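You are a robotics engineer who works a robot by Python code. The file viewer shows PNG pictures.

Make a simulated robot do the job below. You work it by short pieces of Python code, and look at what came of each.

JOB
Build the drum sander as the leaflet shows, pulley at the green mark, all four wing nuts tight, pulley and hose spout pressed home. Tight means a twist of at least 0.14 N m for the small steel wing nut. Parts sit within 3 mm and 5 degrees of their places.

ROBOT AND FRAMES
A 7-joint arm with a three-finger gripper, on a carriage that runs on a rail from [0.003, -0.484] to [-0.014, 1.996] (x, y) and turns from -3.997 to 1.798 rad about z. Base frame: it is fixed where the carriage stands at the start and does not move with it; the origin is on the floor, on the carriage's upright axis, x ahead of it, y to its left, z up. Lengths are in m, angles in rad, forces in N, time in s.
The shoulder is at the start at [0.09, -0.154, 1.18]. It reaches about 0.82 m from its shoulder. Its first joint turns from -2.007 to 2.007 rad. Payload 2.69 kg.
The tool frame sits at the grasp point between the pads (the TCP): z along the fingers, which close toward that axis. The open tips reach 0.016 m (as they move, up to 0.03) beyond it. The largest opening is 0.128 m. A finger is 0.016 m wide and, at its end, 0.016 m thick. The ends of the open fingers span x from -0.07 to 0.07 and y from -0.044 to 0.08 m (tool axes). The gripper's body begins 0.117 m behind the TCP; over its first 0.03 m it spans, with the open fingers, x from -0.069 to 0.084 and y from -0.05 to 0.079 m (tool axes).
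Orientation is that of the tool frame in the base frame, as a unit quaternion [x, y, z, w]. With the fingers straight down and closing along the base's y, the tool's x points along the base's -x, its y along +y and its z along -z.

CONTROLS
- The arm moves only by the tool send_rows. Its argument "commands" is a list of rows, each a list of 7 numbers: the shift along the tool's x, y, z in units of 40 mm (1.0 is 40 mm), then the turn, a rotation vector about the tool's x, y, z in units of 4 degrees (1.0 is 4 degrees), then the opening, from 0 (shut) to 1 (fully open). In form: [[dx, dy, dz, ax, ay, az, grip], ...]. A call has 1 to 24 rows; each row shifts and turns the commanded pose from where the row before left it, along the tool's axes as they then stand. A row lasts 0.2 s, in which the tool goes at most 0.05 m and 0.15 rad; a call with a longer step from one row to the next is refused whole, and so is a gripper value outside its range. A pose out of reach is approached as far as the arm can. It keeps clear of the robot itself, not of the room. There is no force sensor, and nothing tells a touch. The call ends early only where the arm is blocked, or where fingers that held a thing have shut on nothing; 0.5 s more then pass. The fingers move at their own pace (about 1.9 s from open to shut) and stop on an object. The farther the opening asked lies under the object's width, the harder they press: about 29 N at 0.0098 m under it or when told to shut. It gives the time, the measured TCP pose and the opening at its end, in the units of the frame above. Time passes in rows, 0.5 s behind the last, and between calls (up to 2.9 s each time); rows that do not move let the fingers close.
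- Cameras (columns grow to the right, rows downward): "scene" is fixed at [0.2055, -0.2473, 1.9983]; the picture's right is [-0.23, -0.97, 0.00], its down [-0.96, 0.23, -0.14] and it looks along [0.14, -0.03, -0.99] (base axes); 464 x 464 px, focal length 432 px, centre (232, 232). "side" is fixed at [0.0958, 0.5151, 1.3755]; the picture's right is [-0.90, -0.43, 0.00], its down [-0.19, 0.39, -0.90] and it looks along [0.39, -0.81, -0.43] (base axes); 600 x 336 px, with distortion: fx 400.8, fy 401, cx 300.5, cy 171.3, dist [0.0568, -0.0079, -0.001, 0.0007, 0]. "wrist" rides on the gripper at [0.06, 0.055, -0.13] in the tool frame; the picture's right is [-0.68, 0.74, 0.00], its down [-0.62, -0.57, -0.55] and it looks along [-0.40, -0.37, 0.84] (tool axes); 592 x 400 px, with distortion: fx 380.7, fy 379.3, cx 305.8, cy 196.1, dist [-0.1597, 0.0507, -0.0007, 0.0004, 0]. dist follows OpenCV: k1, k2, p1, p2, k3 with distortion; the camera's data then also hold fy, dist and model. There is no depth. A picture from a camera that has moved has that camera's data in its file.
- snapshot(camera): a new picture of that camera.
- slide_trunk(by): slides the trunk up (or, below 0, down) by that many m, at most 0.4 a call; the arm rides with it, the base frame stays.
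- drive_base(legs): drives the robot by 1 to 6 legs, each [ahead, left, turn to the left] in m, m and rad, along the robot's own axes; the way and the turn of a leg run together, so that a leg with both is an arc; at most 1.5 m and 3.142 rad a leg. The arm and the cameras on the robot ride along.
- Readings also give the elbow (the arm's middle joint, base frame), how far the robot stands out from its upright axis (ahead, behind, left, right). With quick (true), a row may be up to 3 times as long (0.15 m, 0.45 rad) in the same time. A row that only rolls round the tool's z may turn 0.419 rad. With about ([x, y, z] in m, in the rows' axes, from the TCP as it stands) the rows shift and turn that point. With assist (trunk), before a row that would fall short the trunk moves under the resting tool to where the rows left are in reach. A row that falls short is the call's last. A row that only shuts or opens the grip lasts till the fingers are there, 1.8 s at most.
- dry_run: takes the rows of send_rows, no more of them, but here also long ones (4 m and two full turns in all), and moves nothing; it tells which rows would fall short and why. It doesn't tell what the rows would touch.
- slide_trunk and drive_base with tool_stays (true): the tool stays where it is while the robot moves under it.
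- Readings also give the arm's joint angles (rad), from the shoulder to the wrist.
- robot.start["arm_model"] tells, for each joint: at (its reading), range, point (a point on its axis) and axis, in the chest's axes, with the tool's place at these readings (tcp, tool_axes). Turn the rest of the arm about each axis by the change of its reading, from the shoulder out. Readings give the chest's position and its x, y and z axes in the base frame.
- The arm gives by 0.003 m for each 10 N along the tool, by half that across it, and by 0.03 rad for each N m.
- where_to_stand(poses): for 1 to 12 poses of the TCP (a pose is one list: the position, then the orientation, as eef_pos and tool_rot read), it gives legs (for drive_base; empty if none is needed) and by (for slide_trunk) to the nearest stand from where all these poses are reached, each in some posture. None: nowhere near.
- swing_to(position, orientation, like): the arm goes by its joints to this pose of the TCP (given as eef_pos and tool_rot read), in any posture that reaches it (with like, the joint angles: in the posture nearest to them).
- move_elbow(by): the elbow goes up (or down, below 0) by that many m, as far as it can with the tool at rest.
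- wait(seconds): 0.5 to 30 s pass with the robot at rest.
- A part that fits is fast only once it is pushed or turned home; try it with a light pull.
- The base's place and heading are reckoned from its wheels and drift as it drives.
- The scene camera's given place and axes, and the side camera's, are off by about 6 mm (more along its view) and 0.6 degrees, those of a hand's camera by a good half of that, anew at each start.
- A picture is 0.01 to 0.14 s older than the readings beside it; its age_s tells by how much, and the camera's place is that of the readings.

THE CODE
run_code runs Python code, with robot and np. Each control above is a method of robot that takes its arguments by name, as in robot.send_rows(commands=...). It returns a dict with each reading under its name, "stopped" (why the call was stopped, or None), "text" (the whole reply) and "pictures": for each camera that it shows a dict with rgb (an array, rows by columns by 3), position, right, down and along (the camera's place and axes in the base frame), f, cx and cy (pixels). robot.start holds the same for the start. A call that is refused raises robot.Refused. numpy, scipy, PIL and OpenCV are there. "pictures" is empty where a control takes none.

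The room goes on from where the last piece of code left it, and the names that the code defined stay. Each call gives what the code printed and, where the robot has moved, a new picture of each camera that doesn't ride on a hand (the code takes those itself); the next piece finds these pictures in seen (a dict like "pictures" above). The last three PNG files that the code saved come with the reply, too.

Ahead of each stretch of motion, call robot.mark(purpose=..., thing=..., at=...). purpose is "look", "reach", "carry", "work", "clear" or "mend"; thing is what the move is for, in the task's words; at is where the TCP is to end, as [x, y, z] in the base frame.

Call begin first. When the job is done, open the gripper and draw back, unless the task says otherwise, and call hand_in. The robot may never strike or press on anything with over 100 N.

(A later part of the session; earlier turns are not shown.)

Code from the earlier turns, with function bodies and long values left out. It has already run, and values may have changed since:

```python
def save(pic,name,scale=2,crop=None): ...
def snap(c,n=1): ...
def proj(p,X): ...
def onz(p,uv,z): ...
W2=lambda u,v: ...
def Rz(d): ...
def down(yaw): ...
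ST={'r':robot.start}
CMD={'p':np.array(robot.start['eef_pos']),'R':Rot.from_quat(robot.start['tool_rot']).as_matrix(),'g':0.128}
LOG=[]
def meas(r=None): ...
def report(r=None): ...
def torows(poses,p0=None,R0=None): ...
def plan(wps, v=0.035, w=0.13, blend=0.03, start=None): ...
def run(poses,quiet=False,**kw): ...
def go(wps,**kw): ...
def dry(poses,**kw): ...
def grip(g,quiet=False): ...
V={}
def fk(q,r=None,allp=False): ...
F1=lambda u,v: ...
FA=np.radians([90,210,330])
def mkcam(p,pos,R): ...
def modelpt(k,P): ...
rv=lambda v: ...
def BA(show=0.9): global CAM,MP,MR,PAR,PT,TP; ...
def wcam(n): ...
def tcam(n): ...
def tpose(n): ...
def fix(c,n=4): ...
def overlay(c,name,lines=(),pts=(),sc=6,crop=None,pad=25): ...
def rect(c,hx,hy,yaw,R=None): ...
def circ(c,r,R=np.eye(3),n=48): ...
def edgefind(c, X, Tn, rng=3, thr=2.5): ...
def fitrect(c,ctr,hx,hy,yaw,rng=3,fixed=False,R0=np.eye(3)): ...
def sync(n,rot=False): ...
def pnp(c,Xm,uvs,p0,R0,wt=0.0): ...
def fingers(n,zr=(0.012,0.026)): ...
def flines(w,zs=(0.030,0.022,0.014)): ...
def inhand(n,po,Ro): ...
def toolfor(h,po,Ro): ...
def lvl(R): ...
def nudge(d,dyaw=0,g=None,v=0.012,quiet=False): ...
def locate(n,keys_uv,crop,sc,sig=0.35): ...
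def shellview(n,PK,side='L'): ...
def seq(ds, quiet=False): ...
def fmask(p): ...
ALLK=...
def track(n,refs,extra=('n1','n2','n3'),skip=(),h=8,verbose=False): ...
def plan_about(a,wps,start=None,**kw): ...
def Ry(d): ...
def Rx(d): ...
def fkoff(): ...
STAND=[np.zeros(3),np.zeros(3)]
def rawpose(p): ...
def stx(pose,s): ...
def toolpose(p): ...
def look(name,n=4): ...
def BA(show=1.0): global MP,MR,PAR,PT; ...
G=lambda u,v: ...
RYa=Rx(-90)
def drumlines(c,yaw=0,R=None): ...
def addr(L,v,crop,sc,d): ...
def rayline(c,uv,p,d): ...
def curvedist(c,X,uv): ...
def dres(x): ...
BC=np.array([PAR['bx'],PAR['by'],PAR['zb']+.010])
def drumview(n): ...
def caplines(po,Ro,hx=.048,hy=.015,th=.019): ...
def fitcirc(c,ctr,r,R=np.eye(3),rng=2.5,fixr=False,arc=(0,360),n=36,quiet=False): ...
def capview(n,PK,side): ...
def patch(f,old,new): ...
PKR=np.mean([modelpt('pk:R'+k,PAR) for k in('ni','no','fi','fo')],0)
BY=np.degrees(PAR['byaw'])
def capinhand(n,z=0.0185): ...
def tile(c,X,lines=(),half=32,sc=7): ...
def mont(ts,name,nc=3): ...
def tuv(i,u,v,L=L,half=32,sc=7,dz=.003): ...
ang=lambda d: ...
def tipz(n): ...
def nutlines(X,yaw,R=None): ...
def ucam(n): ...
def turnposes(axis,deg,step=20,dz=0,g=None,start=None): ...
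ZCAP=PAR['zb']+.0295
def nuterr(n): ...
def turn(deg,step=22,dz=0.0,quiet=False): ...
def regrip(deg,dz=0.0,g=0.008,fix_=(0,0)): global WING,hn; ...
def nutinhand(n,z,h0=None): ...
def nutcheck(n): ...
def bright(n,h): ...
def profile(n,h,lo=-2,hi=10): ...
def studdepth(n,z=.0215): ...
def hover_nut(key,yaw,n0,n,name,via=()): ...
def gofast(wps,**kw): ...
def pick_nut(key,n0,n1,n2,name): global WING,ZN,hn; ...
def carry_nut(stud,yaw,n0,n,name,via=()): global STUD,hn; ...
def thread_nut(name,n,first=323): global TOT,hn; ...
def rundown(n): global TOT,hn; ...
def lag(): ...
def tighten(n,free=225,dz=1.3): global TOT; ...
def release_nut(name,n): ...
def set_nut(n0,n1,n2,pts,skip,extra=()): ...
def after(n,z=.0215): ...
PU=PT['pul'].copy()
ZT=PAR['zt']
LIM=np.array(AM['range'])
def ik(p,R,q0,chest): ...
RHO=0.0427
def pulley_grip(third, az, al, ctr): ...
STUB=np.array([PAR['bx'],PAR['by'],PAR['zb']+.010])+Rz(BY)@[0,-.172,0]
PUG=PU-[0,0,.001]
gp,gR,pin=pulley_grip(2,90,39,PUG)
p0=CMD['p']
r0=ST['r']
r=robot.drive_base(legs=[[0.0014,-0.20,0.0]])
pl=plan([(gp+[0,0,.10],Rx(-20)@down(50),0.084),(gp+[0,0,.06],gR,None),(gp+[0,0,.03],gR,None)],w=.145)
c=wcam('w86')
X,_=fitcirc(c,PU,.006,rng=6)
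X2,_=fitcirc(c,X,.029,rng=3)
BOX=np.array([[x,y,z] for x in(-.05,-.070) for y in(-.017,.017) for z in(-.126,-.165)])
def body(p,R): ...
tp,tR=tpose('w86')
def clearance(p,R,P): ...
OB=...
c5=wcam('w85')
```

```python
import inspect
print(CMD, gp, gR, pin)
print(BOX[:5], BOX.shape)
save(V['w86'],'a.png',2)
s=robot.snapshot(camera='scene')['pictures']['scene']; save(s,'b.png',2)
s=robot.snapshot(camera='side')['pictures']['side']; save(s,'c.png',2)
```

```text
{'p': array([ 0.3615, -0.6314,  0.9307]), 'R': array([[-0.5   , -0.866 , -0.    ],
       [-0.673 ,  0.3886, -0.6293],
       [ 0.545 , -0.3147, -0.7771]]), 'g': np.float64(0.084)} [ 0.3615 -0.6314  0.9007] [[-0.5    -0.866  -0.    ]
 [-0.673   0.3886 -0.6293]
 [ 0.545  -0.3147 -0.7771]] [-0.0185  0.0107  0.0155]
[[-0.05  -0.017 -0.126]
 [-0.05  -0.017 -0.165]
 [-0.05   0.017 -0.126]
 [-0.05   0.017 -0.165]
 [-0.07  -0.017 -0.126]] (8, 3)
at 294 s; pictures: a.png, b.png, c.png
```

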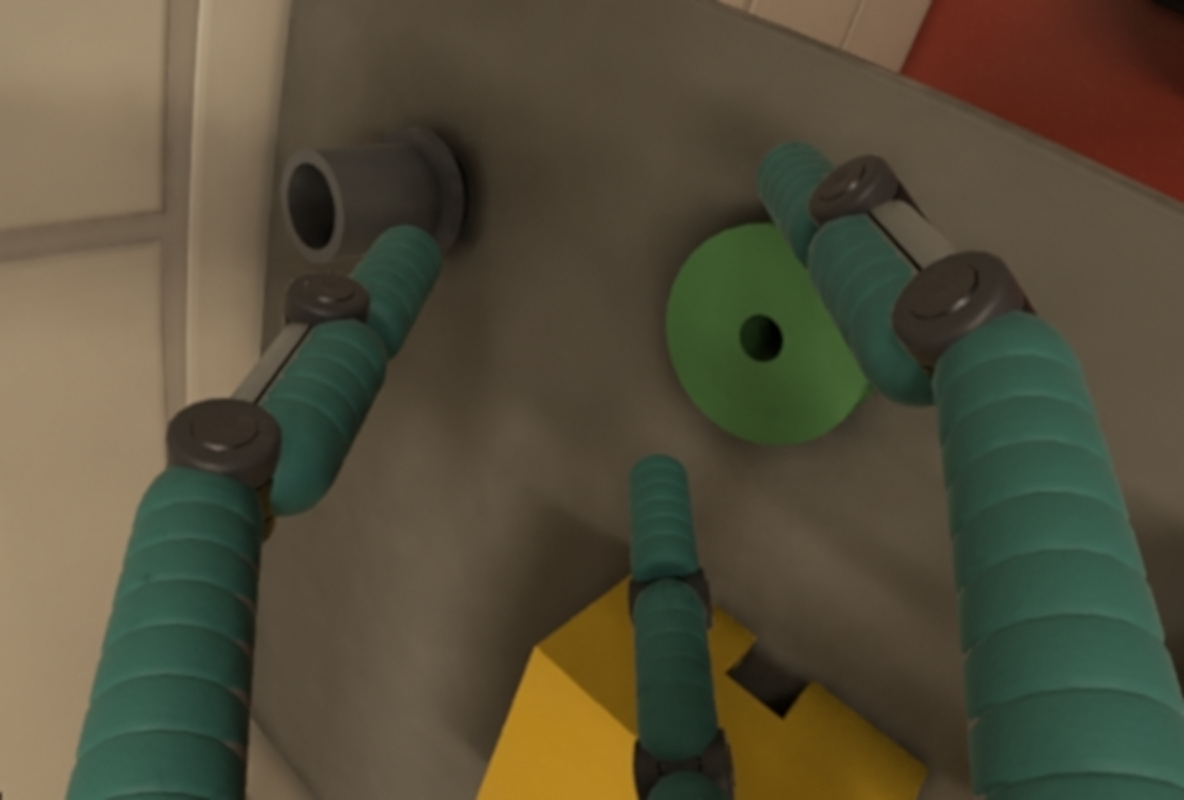

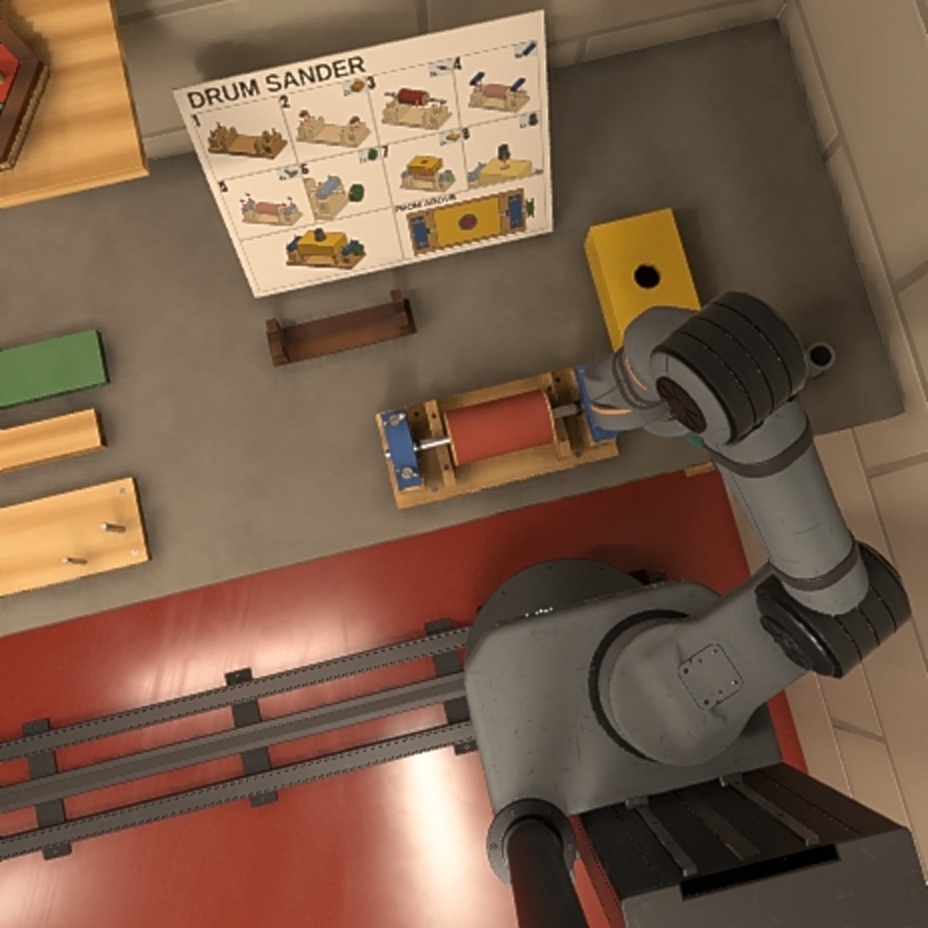

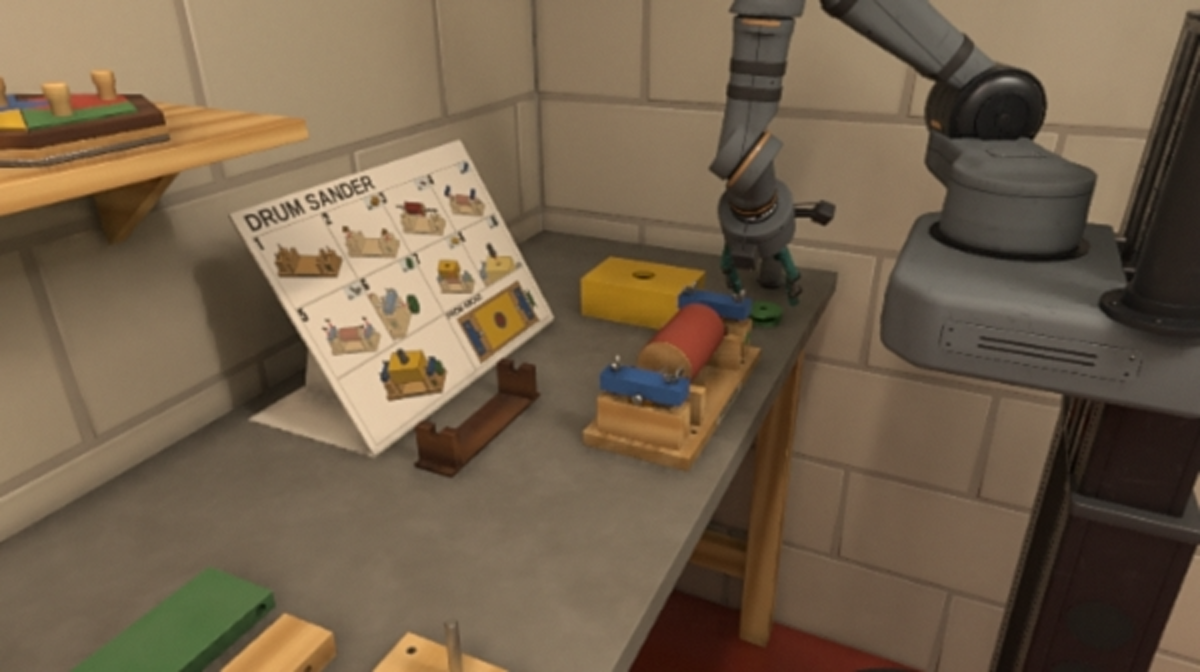

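```python
print(OB.keys() if isinstance(OB,dict) else type(OB))
for ang in (0,-15,-30):
    Rb=gR@Rz(ang)
    print(ang,{k:clearance(gp,Rb,v) for k,v in OB.items()})
print(tpose('w86')[0], meas()[0])
c=wcam('w86')
print(fitcirc(c,PU,0.006)); print(fitcirc(c,PU,0.029))
overlay(c,'a.png',[circ(PU,0.029),circ(PU,0.006)],[PU],pad=50)
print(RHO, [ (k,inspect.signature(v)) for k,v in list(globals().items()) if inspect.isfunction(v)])
```

```text
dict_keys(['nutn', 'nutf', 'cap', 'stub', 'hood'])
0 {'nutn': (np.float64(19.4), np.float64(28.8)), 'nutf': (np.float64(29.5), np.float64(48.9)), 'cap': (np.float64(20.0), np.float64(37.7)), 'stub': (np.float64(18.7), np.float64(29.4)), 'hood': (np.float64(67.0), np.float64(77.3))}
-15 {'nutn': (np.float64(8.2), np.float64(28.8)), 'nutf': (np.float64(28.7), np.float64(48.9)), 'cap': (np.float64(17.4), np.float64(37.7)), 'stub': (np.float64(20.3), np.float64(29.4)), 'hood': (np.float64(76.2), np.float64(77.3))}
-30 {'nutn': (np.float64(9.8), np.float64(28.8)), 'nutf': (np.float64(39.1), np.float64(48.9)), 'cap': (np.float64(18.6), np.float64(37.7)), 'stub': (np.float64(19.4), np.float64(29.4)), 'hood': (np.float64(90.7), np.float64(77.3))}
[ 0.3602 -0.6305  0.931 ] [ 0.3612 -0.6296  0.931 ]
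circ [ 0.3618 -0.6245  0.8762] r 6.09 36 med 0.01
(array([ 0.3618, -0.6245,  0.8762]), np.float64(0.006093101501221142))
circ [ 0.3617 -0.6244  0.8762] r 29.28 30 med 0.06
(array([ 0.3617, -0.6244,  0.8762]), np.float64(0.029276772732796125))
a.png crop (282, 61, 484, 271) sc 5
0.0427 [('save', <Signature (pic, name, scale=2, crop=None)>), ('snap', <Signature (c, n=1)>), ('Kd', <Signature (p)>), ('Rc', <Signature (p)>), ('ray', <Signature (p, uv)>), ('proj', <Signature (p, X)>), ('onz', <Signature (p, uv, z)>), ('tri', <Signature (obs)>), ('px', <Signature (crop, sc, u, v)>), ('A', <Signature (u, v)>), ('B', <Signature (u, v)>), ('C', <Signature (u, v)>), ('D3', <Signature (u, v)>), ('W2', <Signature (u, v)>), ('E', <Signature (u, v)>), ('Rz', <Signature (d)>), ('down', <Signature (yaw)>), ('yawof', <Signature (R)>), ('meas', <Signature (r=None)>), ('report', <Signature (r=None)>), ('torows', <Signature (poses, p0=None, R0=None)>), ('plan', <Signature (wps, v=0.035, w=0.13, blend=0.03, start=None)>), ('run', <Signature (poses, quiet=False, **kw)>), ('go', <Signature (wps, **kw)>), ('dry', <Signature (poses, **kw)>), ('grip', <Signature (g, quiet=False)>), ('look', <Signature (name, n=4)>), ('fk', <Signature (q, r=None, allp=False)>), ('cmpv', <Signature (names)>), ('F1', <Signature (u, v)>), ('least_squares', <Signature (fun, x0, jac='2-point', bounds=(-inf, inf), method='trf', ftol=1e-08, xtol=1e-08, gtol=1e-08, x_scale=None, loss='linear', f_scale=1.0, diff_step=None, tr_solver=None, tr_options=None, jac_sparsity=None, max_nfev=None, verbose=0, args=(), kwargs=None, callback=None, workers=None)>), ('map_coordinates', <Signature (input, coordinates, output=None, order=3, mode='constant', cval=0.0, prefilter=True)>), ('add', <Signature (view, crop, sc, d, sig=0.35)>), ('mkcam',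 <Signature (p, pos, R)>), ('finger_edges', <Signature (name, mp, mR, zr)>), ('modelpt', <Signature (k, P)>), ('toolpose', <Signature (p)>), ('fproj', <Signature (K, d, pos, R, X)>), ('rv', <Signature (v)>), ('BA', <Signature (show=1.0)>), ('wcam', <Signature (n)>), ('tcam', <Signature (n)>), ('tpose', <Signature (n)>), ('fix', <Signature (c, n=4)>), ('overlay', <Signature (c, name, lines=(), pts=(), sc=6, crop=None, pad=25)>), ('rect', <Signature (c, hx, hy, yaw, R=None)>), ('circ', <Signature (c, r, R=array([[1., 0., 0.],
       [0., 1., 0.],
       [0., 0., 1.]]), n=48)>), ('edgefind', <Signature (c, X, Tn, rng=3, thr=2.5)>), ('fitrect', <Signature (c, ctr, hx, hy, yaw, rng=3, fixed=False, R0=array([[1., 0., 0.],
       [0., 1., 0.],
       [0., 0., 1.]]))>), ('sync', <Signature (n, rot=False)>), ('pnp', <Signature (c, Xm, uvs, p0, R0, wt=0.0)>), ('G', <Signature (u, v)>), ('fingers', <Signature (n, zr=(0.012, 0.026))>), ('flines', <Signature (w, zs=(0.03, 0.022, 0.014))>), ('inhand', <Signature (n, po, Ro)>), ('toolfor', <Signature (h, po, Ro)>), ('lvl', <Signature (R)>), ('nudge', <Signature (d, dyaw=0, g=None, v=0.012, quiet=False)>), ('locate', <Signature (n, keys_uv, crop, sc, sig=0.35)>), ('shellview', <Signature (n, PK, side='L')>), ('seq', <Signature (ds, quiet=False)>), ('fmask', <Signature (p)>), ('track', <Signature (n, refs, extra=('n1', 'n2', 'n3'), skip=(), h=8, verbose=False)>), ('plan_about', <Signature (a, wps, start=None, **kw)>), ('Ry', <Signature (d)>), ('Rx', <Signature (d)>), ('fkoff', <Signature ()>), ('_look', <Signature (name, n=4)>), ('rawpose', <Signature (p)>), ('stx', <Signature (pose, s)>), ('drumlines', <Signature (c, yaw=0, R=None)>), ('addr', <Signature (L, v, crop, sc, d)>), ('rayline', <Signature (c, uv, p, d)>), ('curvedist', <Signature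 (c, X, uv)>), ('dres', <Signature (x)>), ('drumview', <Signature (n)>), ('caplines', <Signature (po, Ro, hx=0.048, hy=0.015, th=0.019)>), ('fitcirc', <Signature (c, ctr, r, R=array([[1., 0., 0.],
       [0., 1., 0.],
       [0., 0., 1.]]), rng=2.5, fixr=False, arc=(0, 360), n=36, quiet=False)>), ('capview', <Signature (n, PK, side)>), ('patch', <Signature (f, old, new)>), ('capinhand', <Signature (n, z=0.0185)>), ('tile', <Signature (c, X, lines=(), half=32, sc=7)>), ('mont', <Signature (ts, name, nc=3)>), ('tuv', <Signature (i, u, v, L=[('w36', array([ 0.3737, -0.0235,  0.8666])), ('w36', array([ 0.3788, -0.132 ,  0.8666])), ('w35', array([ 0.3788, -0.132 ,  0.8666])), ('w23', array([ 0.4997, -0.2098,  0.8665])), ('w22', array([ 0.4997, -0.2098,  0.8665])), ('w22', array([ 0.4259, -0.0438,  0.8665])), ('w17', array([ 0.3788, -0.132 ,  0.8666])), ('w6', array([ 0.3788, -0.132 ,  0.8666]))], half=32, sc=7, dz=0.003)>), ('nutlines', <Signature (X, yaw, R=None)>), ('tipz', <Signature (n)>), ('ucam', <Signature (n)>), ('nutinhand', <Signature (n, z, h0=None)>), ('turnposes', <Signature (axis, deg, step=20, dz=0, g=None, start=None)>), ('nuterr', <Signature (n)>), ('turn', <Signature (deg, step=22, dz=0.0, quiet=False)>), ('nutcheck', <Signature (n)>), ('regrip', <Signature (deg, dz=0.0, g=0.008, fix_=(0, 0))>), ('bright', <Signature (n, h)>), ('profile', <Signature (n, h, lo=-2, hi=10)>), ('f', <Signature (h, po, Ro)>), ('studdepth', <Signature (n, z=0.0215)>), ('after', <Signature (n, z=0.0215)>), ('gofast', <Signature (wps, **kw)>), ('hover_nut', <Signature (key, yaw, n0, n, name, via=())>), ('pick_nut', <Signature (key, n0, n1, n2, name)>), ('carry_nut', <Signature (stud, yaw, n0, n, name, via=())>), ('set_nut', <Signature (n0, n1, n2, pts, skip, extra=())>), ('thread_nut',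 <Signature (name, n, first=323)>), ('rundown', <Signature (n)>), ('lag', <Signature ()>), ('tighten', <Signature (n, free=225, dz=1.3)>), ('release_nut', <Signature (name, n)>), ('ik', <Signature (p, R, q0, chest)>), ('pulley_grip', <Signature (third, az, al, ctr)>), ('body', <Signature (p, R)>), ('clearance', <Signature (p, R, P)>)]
at 294 s; pictures: a.png
```

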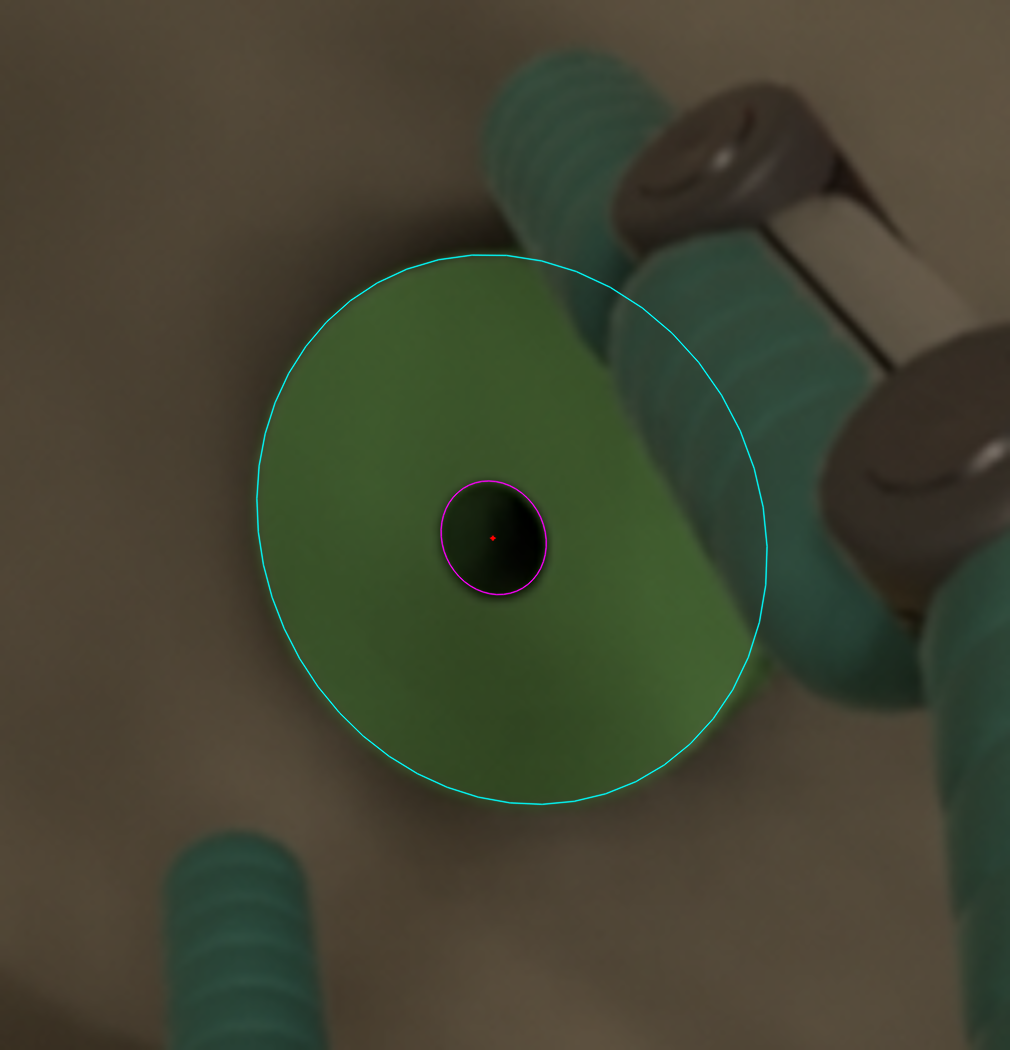

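```python
PU=np.array([0.3617,-0.6245,0.8762])
gp,gR,pin=pulley_grip(2,90,39,PU-[0,0,.001])
sync('w86')
robot.mark(purpose='reach',thing='pulley',at=gp.tolist())
go([(gp,gR,0.079)],v=0.012)
look('w87')
c=wcam('w87') if 'w87' in CAM else None
p0,R0=toolpose(V['w87']); c=mkcam(V['w87'],p0+R0@MP,R0@MR)
a,_=fitcirc(c,PU,0.0061,rng=4); b,_=fitcirc(c,a,0.0292)
print('tcp',p0,'pinch',p0+R0@pin,'pulley in tool',R0.T@(b-p0),pin)
overlay(c,'a.png',[circ(b,0.029),circ(a,0.006)],[p0+R0@pin],sc=2,crop=(0,0,592,400))
save(snap('side',2),'b.png',6,(330,80,440,190))
```

```text
t 295.7 p [ 0.364  -0.6316  0.9022] yaw 65.57 err mm [ 2.3 -0.3  1.5] rot err mrad [-2.2  1.9 -5.6] w 0.0795 q [1.267, -1.703, 0.89, 2.246, -1.33, 0.796, 0.305] chest z 1.1992 stopped None
circ [ 0.3624 -0.6244  0.8762] r 6.15 36 med 0.05
circ [ 0.3623 -0.6243  0.8762] r 29.13 33 med 0.05
tcp [ 0.3629 -0.6314  0.9022] pinch [ 0.3629 -0.6246  0.8767] pulley in tool [-0.0187  0.0114  0.0158] [-0.0185  0.0107  0.0155]
at 296 s; pictures: scene, side, a.png, b.png
```

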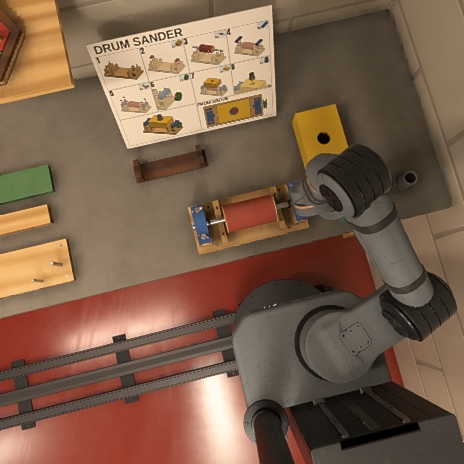

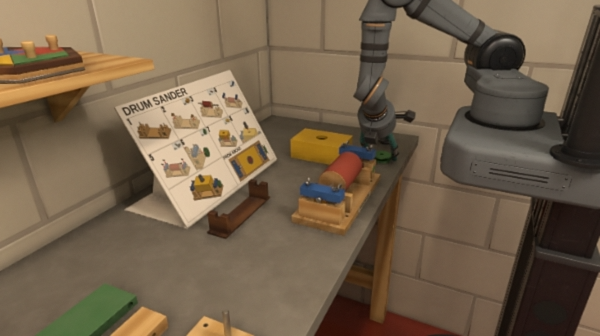

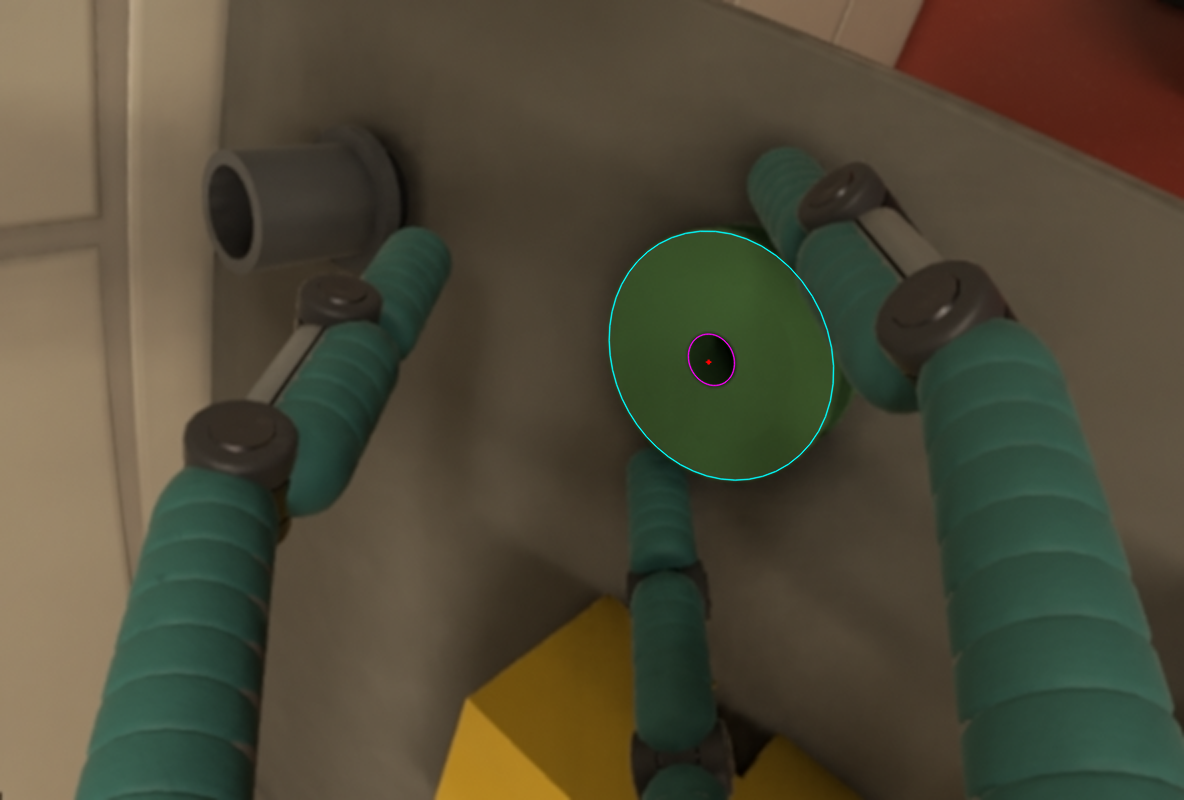

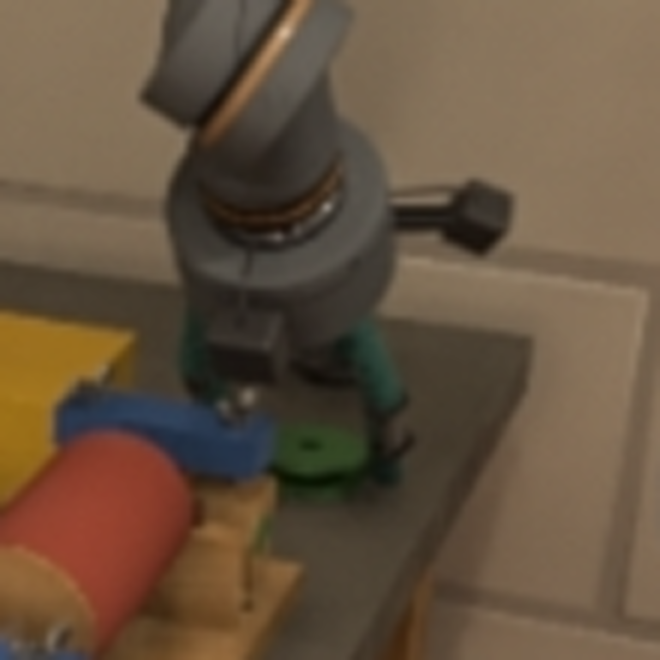

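```python
seq([(-0.4,0.2,-1.3,0,0.074),(0,0,0,0,0.065)])
look('w88')
def pulleyview(n,ctr,Rn,name='a.png',rng=4):
    c=tcam(n); a,_=fitcirc(c,ctr,0.0061,Rn,rng=rng); b,rb=fitcirc(c,a,0.0292,Rn,rng=3)
    overlay(c,name,[circ(b,rb,Rn),circ(a,0.0061,Rn)],[pin],sc=2,crop=(0,0,592,400)); return a,b,rb
p0,R0=toolpose(V['w88'])
print(pulleyview('w88',R0.T@(np.array([.3623,-.6243,.8762])-p0),R0.T))
```

```text
t 296.4 p [ 0.3642 -0.6309  0.9019] yaw 65.62 err mm [2.9 0.2 2.5] rot err mrad [-0.3  3.5 -4.3] w 0.0666 q [1.272, -1.707, 0.894, 2.244, -1.335, 0.792, 0.311] chest z 1.1992 stopped None
circ [-0.0187  0.0098  0.0154] r 6.17 36 med 0.05
circ [-0.0187  0.0099  0.0153] r 29.33 29 med 0.07
(array([-0.0187,  0.0098,  0.0154]), array([-0.0187,  0.0099,  0.0153]), np.float64(0.029328481182176618))
at 296 s; pictures: scene, side, a.png
```

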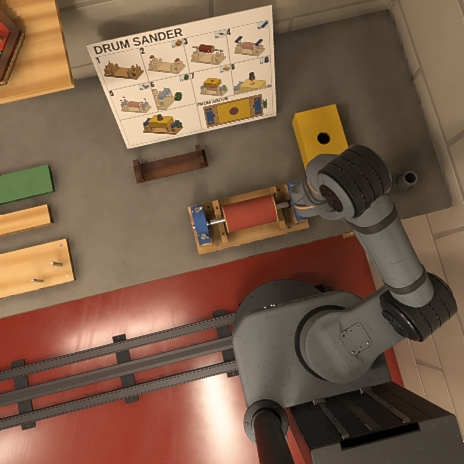

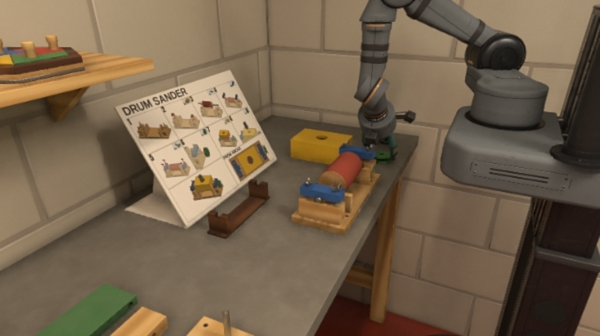

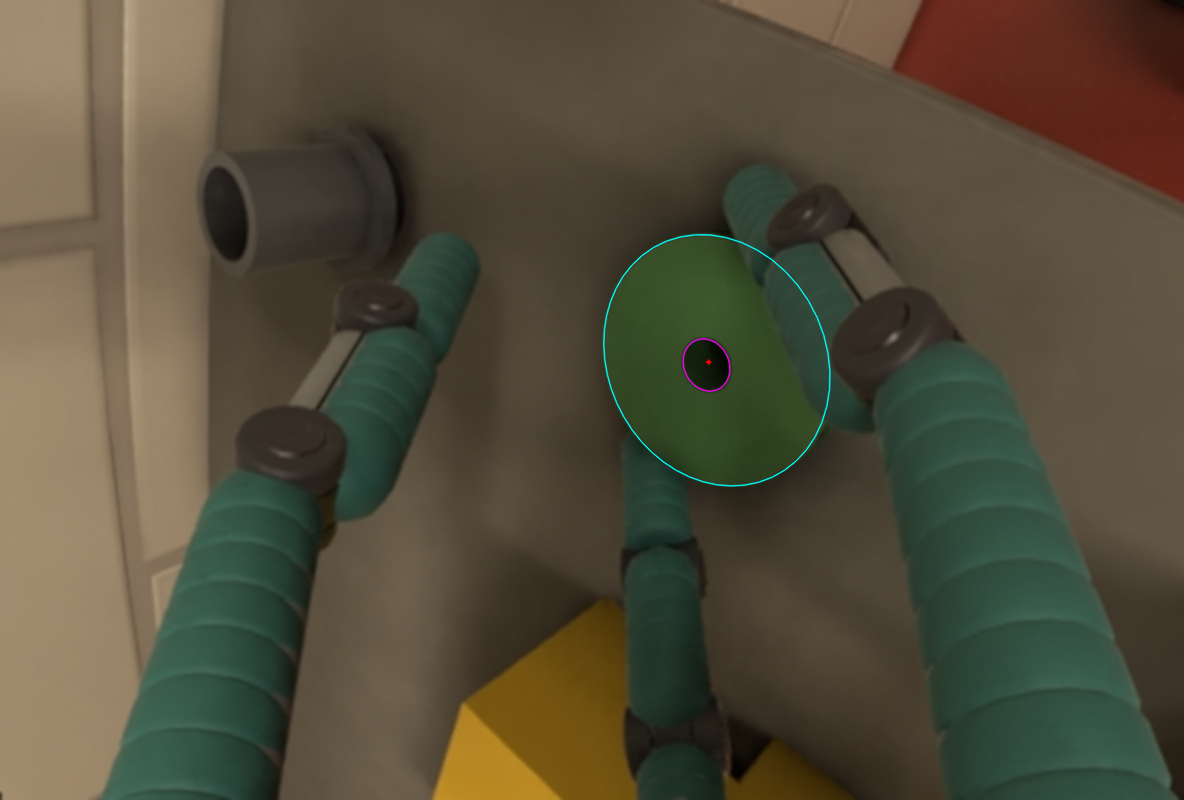

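```python
grip(0.057)
look('w89')
p0,R0=toolpose(V['w89'])
print(pulleyview('w89',np.array([-0.0187,0.0098,0.0154]),R0.T))
print(fingers('w89'))
```

```text
t 297.2 p [ 0.3642 -0.6309  0.9018] yaw 65.62 err mm [2.9 0.2 2.4] rot err mrad [-0.3  3.5 -4.3] w 0.0666 q [1.272, -1.707, 0.894, 2.244, -1.337, 0.794, 0.311] chest z 1.1992 stopped None
circ [-0.0185  0.0096  0.0156] r 6.17 36 med 0.04
circ [-0.0185  0.0098  0.0155] r 29.39 27 med 0.07
(array([-0.0185,  0.0096,  0.0156]), array([-0.0185,  0.0098,  0.0155]), np.float64(0.029392182503777297))
w89 0 [-8.4 -8.4  6.9  7.   7. ]
w89 1 [-7.6 -7.9 -7.9 -7.9 -7.9 -7.8  7.4]
w89 2 [-7.2 -6.8 -7.1 -7.  -6.8 -6.9  8.6  8.6  8.4  8.6  8.5  8.5]
None
at 297 s; pictures: scene, side, a.png
```

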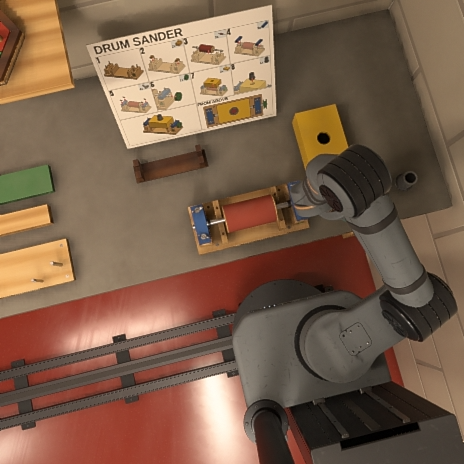

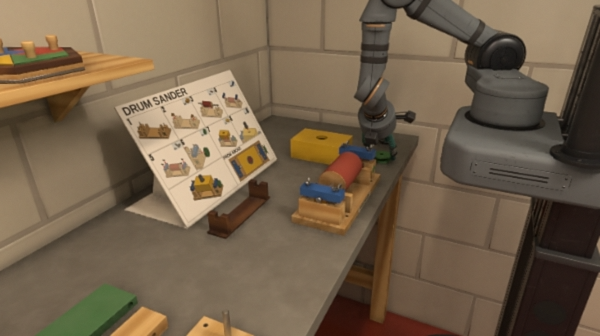

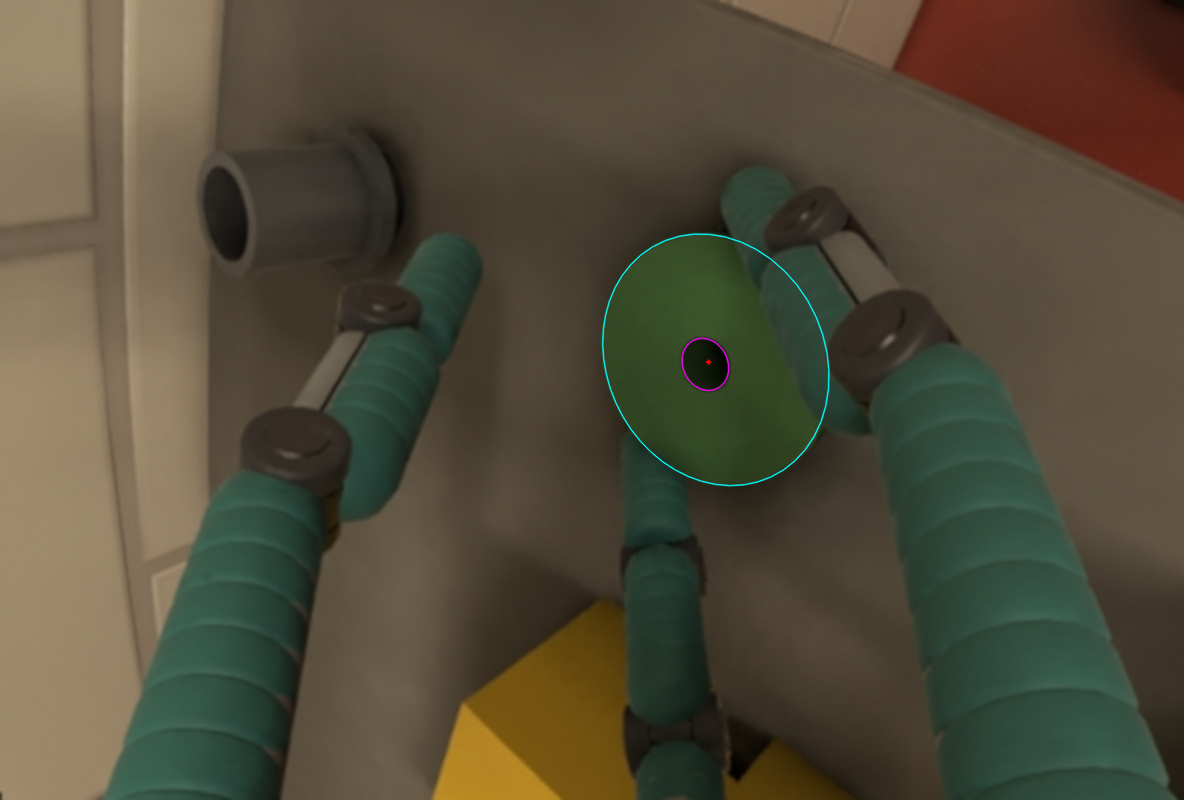

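```python
p0,R0=toolpose(V['w89']); HP=(np.array([-0.0185,0.0097,0.0155]),R0.T.copy())
RS=Rz(BY)@Rx(90)   # pulley frame on the stub: its z along -y
print(BY,RS)
def pul_tool(d,roll=8,H=None):
    H=H or HP; return toolfor(H,STUB+Rz(BY)@np.array(d),Rz(BY)@Ry(roll)@Rx(90))
pp,R2=pul_tool([0,-.034,0])
robot.mark(purpose='carry',thing='pulley',at=pul_tool([0,-.018,0])[0].tolist())
go([(CMD['p']+[0,0,.03],None,None)],v=0.015)
look('w90')
print(pulleyview('w90',HP[0],HP[1]))
path=plan([(CMD['p']+[0.003,0.005,.05],Rx(12)@gR,None),(pp+[0,-.012,.045],R2,None),(pp,R2,None)])
print(len(path))
for p,R,g in path:
    tips=np.array([p+R@[.041*np.cos(a),.041*np.sin(a),.022] for a in FA])
    print(p.round(3),'tips z',(tips[:,2]-.008-ZT).round(3),'wrist',(p-.33*R[:,2]).round(3),min(min(clearance(p,R@Rz(-30),v)) for v in OB.values()))
dry(path)
```

```text
0.2930336133292242 [[ 1.     -0.      0.0051]
 [ 0.0051  0.     -1.    ]
 [ 0.      1.      0.    ]]
t 298.5 p [ 0.3631 -0.6312  0.9303] yaw 65.50 err mm [ 1.8 -0.1  0.9] rot err mrad [-0.7 -0.  -6. ] w 0.0666 q [1.232, -1.67, 0.778, 2.304, -1.281, 0.824, 0.223] chest z 1.1992 stopped None
circ [-0.0185  0.0096  0.0156] r 6.18 36 med 0.04
circ [-0.0184  0.0099  0.0154] r 29.32 29 med 0.13
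(array([-0.0185,  0.0096,  0.0156]), array([-0.0184,  0.0099,  0.0154]), np.float64(0.02932402214590431))
16
[ 0.362 -0.63   0.941] tips z [0.044 0.044 0.081] wrist [ 0.362 -0.435  1.208] 42.0
[ 0.363 -0.628  0.964] tips z [0.067 0.067 0.099] wrist [ 0.363 -0.46   1.248] 74.9
[ 0.366 -0.624  0.978] tips z [0.083 0.083 0.107] wrist [ 0.368 -0.492  1.281] 104.3
[ 0.368 -0.62   0.978] tips z [0.085 0.084 0.102] wrist [ 0.375 -0.526  1.295] 119.7
[ 0.37  -0.616  0.977] tips z [0.087 0.084 0.096] wrist [ 0.381 -0.561  1.303] 133.4
[ 0.373 -0.611  0.977] tips z [0.088 0.085 0.09 ] wrist [ 0.388 -0.598  1.306] 146.2
[ 0.375 -0.607  0.976] tips z [0.091 0.087 0.084] wrist [ 0.394 -0.634  1.304] 158.2
[ 0.378 -0.603  0.975] tips z [0.093 0.088 0.078] wrist [ 0.4   -0.67   1.297] 164.8
[ 0.38  -0.599  0.974] tips z [0.096 0.09  0.074] wrist [ 0.405 -0.704  1.286] 157.9
[ 0.383 -0.595  0.973] tips z [0.099 0.092 0.069] wrist [ 0.41  -0.738  1.269] 149.7
[ 0.385 -0.59   0.973] tips z [0.102 0.094 0.065] wrist [ 0.414 -0.769  1.249] 140.5
[ 0.387 -0.586  0.972] tips z [0.106 0.097 0.062] wrist [ 0.418 -0.797  1.224] 130.2
[ 0.39  -0.582  0.971] tips z [0.109 0.099 0.059] wrist [ 0.421 -0.822  1.195] 119.0
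[ 0.391 -0.576  0.957] tips z [0.097 0.087 0.044] wrist [ 0.423 -0.832  1.162] 98.8
[ 0.391 -0.57   0.936] tips z [0.076 0.066 0.024] wrist [ 0.423 -0.827  1.142] 79.5
[ 0.391 -0.567  0.925] tips z [0.066 0.056 0.013] wrist [ 0.423 -0.824  1.131] 69.6
every row is in reach
at 299 s; pictures: scene, side, a.png
```

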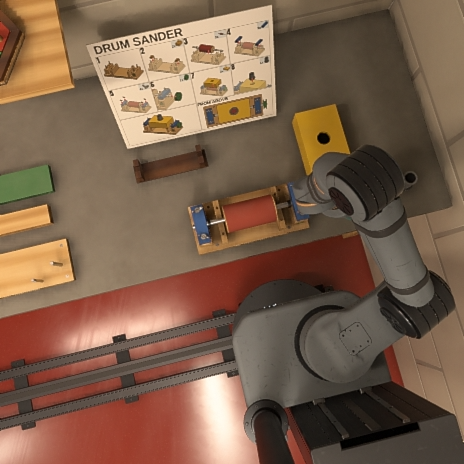

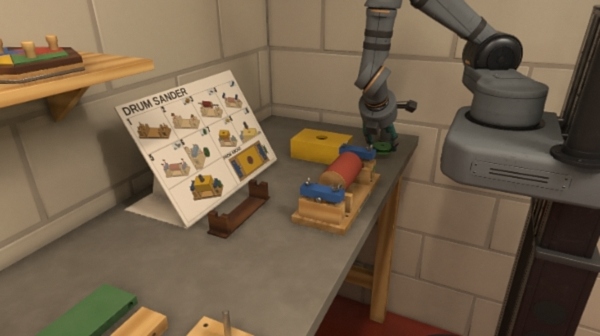

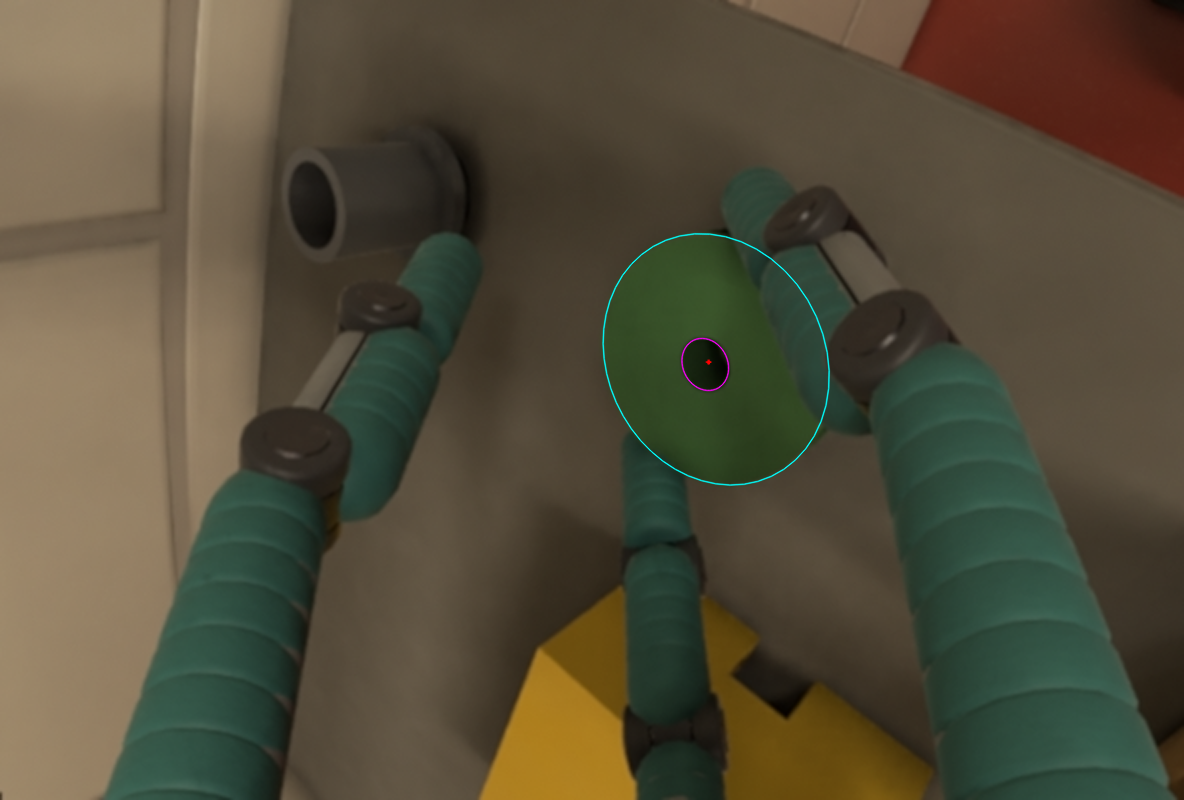

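```python
r=ST['r']; print({k:v for k,v in r.items() if k not in('pictures','text')})
print(robot.dry_run(commands=torows(path))['text'])
```

```text
{'stopped': None, 'clock': 298.5, 'eef_pos': [0.3631, -0.6312, 0.9303], 'tool_rot': [-0.469, 0.818, -0.289, -0.168], 'gripper_width': 0.0666, 'joint angles': [1.232, -1.67, 0.778, 2.304, -1.281, 0.824, 0.223], 'elbow': [0.3228, -0.4762, 1.381], "joints allow a turn about the tool's z of": [2.269, -3.491], 'trunk travel left (down, up)': [-0.817, 0.173], 'robot x, y, heading': [0.0061, -0.4226, -0.001], 'stands out': [0.43, 0.218, 2.63, 0.272], 'chest position': [0.0029, -0.4231, 1.1992], 'chest axes': [[1.0, -0.0033, -0.0001], [0.0033, 1.0, 0.0], [0.0001, 0.0, 1.0]]}
every row is in reach
at 299 s; pictures: scene, side
```

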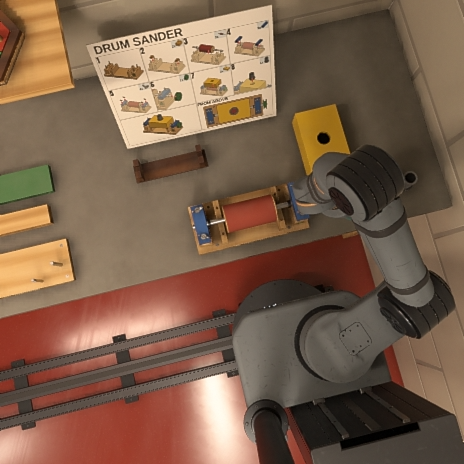

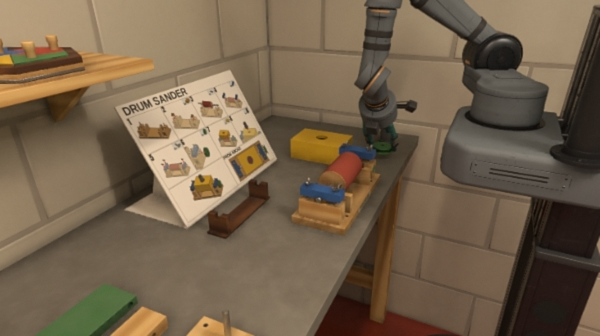

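```python
q=np.array(r['joint angles']); ch=np.array(r['chest position'])
print(np.array(fk(q,r,True)[2]).round(3)); print(LIM.T)
for p,R,g in path:
    q,e=ik(p,R,q,ch); P=np.array(fk(q,r,True)[2]); print(q.round(2),round(e,2),'j2',P[1].round(3),'elbow',P[3].round(3),'wrist',P[5].round(3),'min y',P[:,1].min().round(3))
```

```text
[[ 0.063 -0.423  1.099]
 [ 0.115 -0.572  1.179]
 [ 0.115 -0.572  1.199]
 [ 0.32  -0.476  1.379]
 [ 0.356 -0.46   1.307]
 [ 0.364 -0.455  1.149]
 [ 0.364 -0.5    1.094]]
[[-1.9548 -2.3562 -0.3142  0.0349 -2.8623 -2.8623 -3.002 ]
 [ 1.9548  2.3562  2.7053  2.5656  2.8623  2.8623  3.002 ]]
[ 1.25 -1.66  0.7   2.33 -1.25  0.79  0.17] 0.0 j2 [ 0.112 -0.572  1.179] elbow [ 0.308 -0.489  1.395] wrist [ 0.362 -0.466  1.167] min y -0.572
[ 1.25 -1.58  0.55  2.37 -1.14  0.74 -0.02] 0.0 j2 [ 0.112 -0.572  1.179] elbow [ 0.283 -0.514  1.425] wrist [ 0.363 -0.487  1.205] min y -0.572
[ 1.25 -1.48  0.44  2.38 -0.96  0.67 -0.27] 0.0 j2 [ 0.112 -0.572  1.179] elbow [ 0.262 -0.538  1.444] wrist [ 0.367 -0.514  1.235] min y -0.572
[ 1.25 -1.37  0.4   2.36 -0.75  0.6  -0.52] 0.0 j2 [ 0.112 -0.572  1.179] elbow [ 0.255 -0.556  1.45 ] wrist [ 0.373 -0.542  1.247] min y -0.572
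[ 1.27 -1.28  0.39  2.33 -0.5   0.56 -0.84] 0.0 j2 [ 0.109 -0.573  1.179] elbow [ 0.251 -0.572  1.451] wrist [ 0.379 -0.571  1.253] min y -0.582
[ 1.31 -1.22  0.41  2.27 -0.24  0.59 -1.18] 0.0 j2 [ 0.103 -0.575  1.179] elbow [ 0.25  -0.588  1.449] wrist [ 0.385 -0.601  1.256] min y -0.604
[ 1.35 -1.17  0.45  2.19 -0.04  0.66 -1.48] 0.0 j2 [ 0.097 -0.577  1.179] elbow [ 0.251 -0.605  1.443] wrist [ 0.39  -0.631  1.254] min y -0.631
[ 1.38 -1.12  0.5   2.12  0.1   0.76 -1.73] 0.0 j2 [ 0.092 -0.578  1.179] elbow [ 0.255 -0.622  1.434] wrist [ 0.395 -0.661  1.249] min y -0.661
[ 1.4  -1.06  0.57  2.05  0.19  0.88 -1.92] 0.0 j2 [ 0.089 -0.578  1.179] elbow [ 0.262 -0.64   1.423] wrist [ 0.4   -0.69   1.239] min y -0.69
[ 1.41 -1.    0.64  1.98  0.24  1.   -2.08] 0.0 j2 [ 0.088 -0.578  1.179] elbow [ 0.27  -0.658  1.409] wrist [ 0.405 -0.717  1.225] min y -0.717
[ 1.4  -0.93  0.72  1.91  0.26  1.13 -2.22] 0.0 j2 [ 0.088 -0.578  1.179] elbow [ 0.28  -0.677  1.393] wrist [ 0.409 -0.743  1.207] min y -0.743
[ 1.39 -0.87  0.8   1.84  0.27  1.26 -2.33] 0.0 j2 [ 0.09  -0.578  1.179] elbow [ 0.289 -0.695  1.373] wrist [ 0.412 -0.767  1.185] min y -0.767
[ 1.38 -0.8   0.9   1.77  0.26  1.39 -2.44] 0.0 j2 [ 0.093 -0.577  1.179] elbow [ 0.299 -0.712  1.351] wrist [ 0.415 -0.787  1.161] min y -0.787
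[ 1.36 -0.77  0.99  1.72  0.27  1.44 -2.5 ] 0.0 j2 [ 0.095 -0.577  1.179] elbow [ 0.31  -0.722  1.328] wrist [ 0.417 -0.795  1.131] min y -0.795
[ 1.35 -0.77  1.04  1.72  0.31  1.38 -2.51] 0.0 j2 [ 0.096 -0.577  1.179] elbow [ 0.318 -0.723  1.314] wrist [ 0.417 -0.789  1.11 ] min y -0.789
[ 1.35 -0.77  1.07  1.72  0.33  1.36 -2.52] 0.0 j2 [ 0.097 -0.577  1.179] elbow [ 0.322 -0.724  1.306] wrist [ 0.417 -0.786  1.1  ] min y -0.786
at 299 s; pictures: none, as the robot has not moved
```

```python
go([(CMD['p']+[0.003,0.005,.045],Rx(12)@gR,None),(pp+[0,-.004,.03],R2,None)])
look('w91')
print(pulleyview('w91',HP[0],HP[1]))
p0,R0=toolpose(V['w91']); c=mkcam(V['w91'],p0+R0@MP,R0@MR)
overlay(c,'b.png',[circ(STUB,.006,RYa)]+list(drumlines(BC,BY)),[modelpt(k,PAR) for k in ALLK if ':R' in k],sc=2,crop=(0,0,592,400))
print(ST['r']['elbow'])
```

```text
t 301.8 p [ 0.3946 -0.572   0.9568] yaw 68.61 err mm [ 3.3 -0.6  1.3] rot err mrad [-1.5  0.5 -5.5] w 0.0666 q [1.309, -0.714, 0.979, 1.754, 0.284, 1.414, -2.513] chest z 1.1999 stopped None
circ [-0.0184  0.0096  0.0156] r 6.23 35 med 0.05
circ [-0.0183  0.0099  0.0156] r 29.27 29 med 0.11
(array([-0.0184,  0.0096,  0.0156]), array([-0.0183,  0.0099,  0.0156]), np.float64(0.02927266846302985))
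[0.3157, -0.7176, 1.33]
at 302 s; pictures: scene, side, a.png, b.png
```

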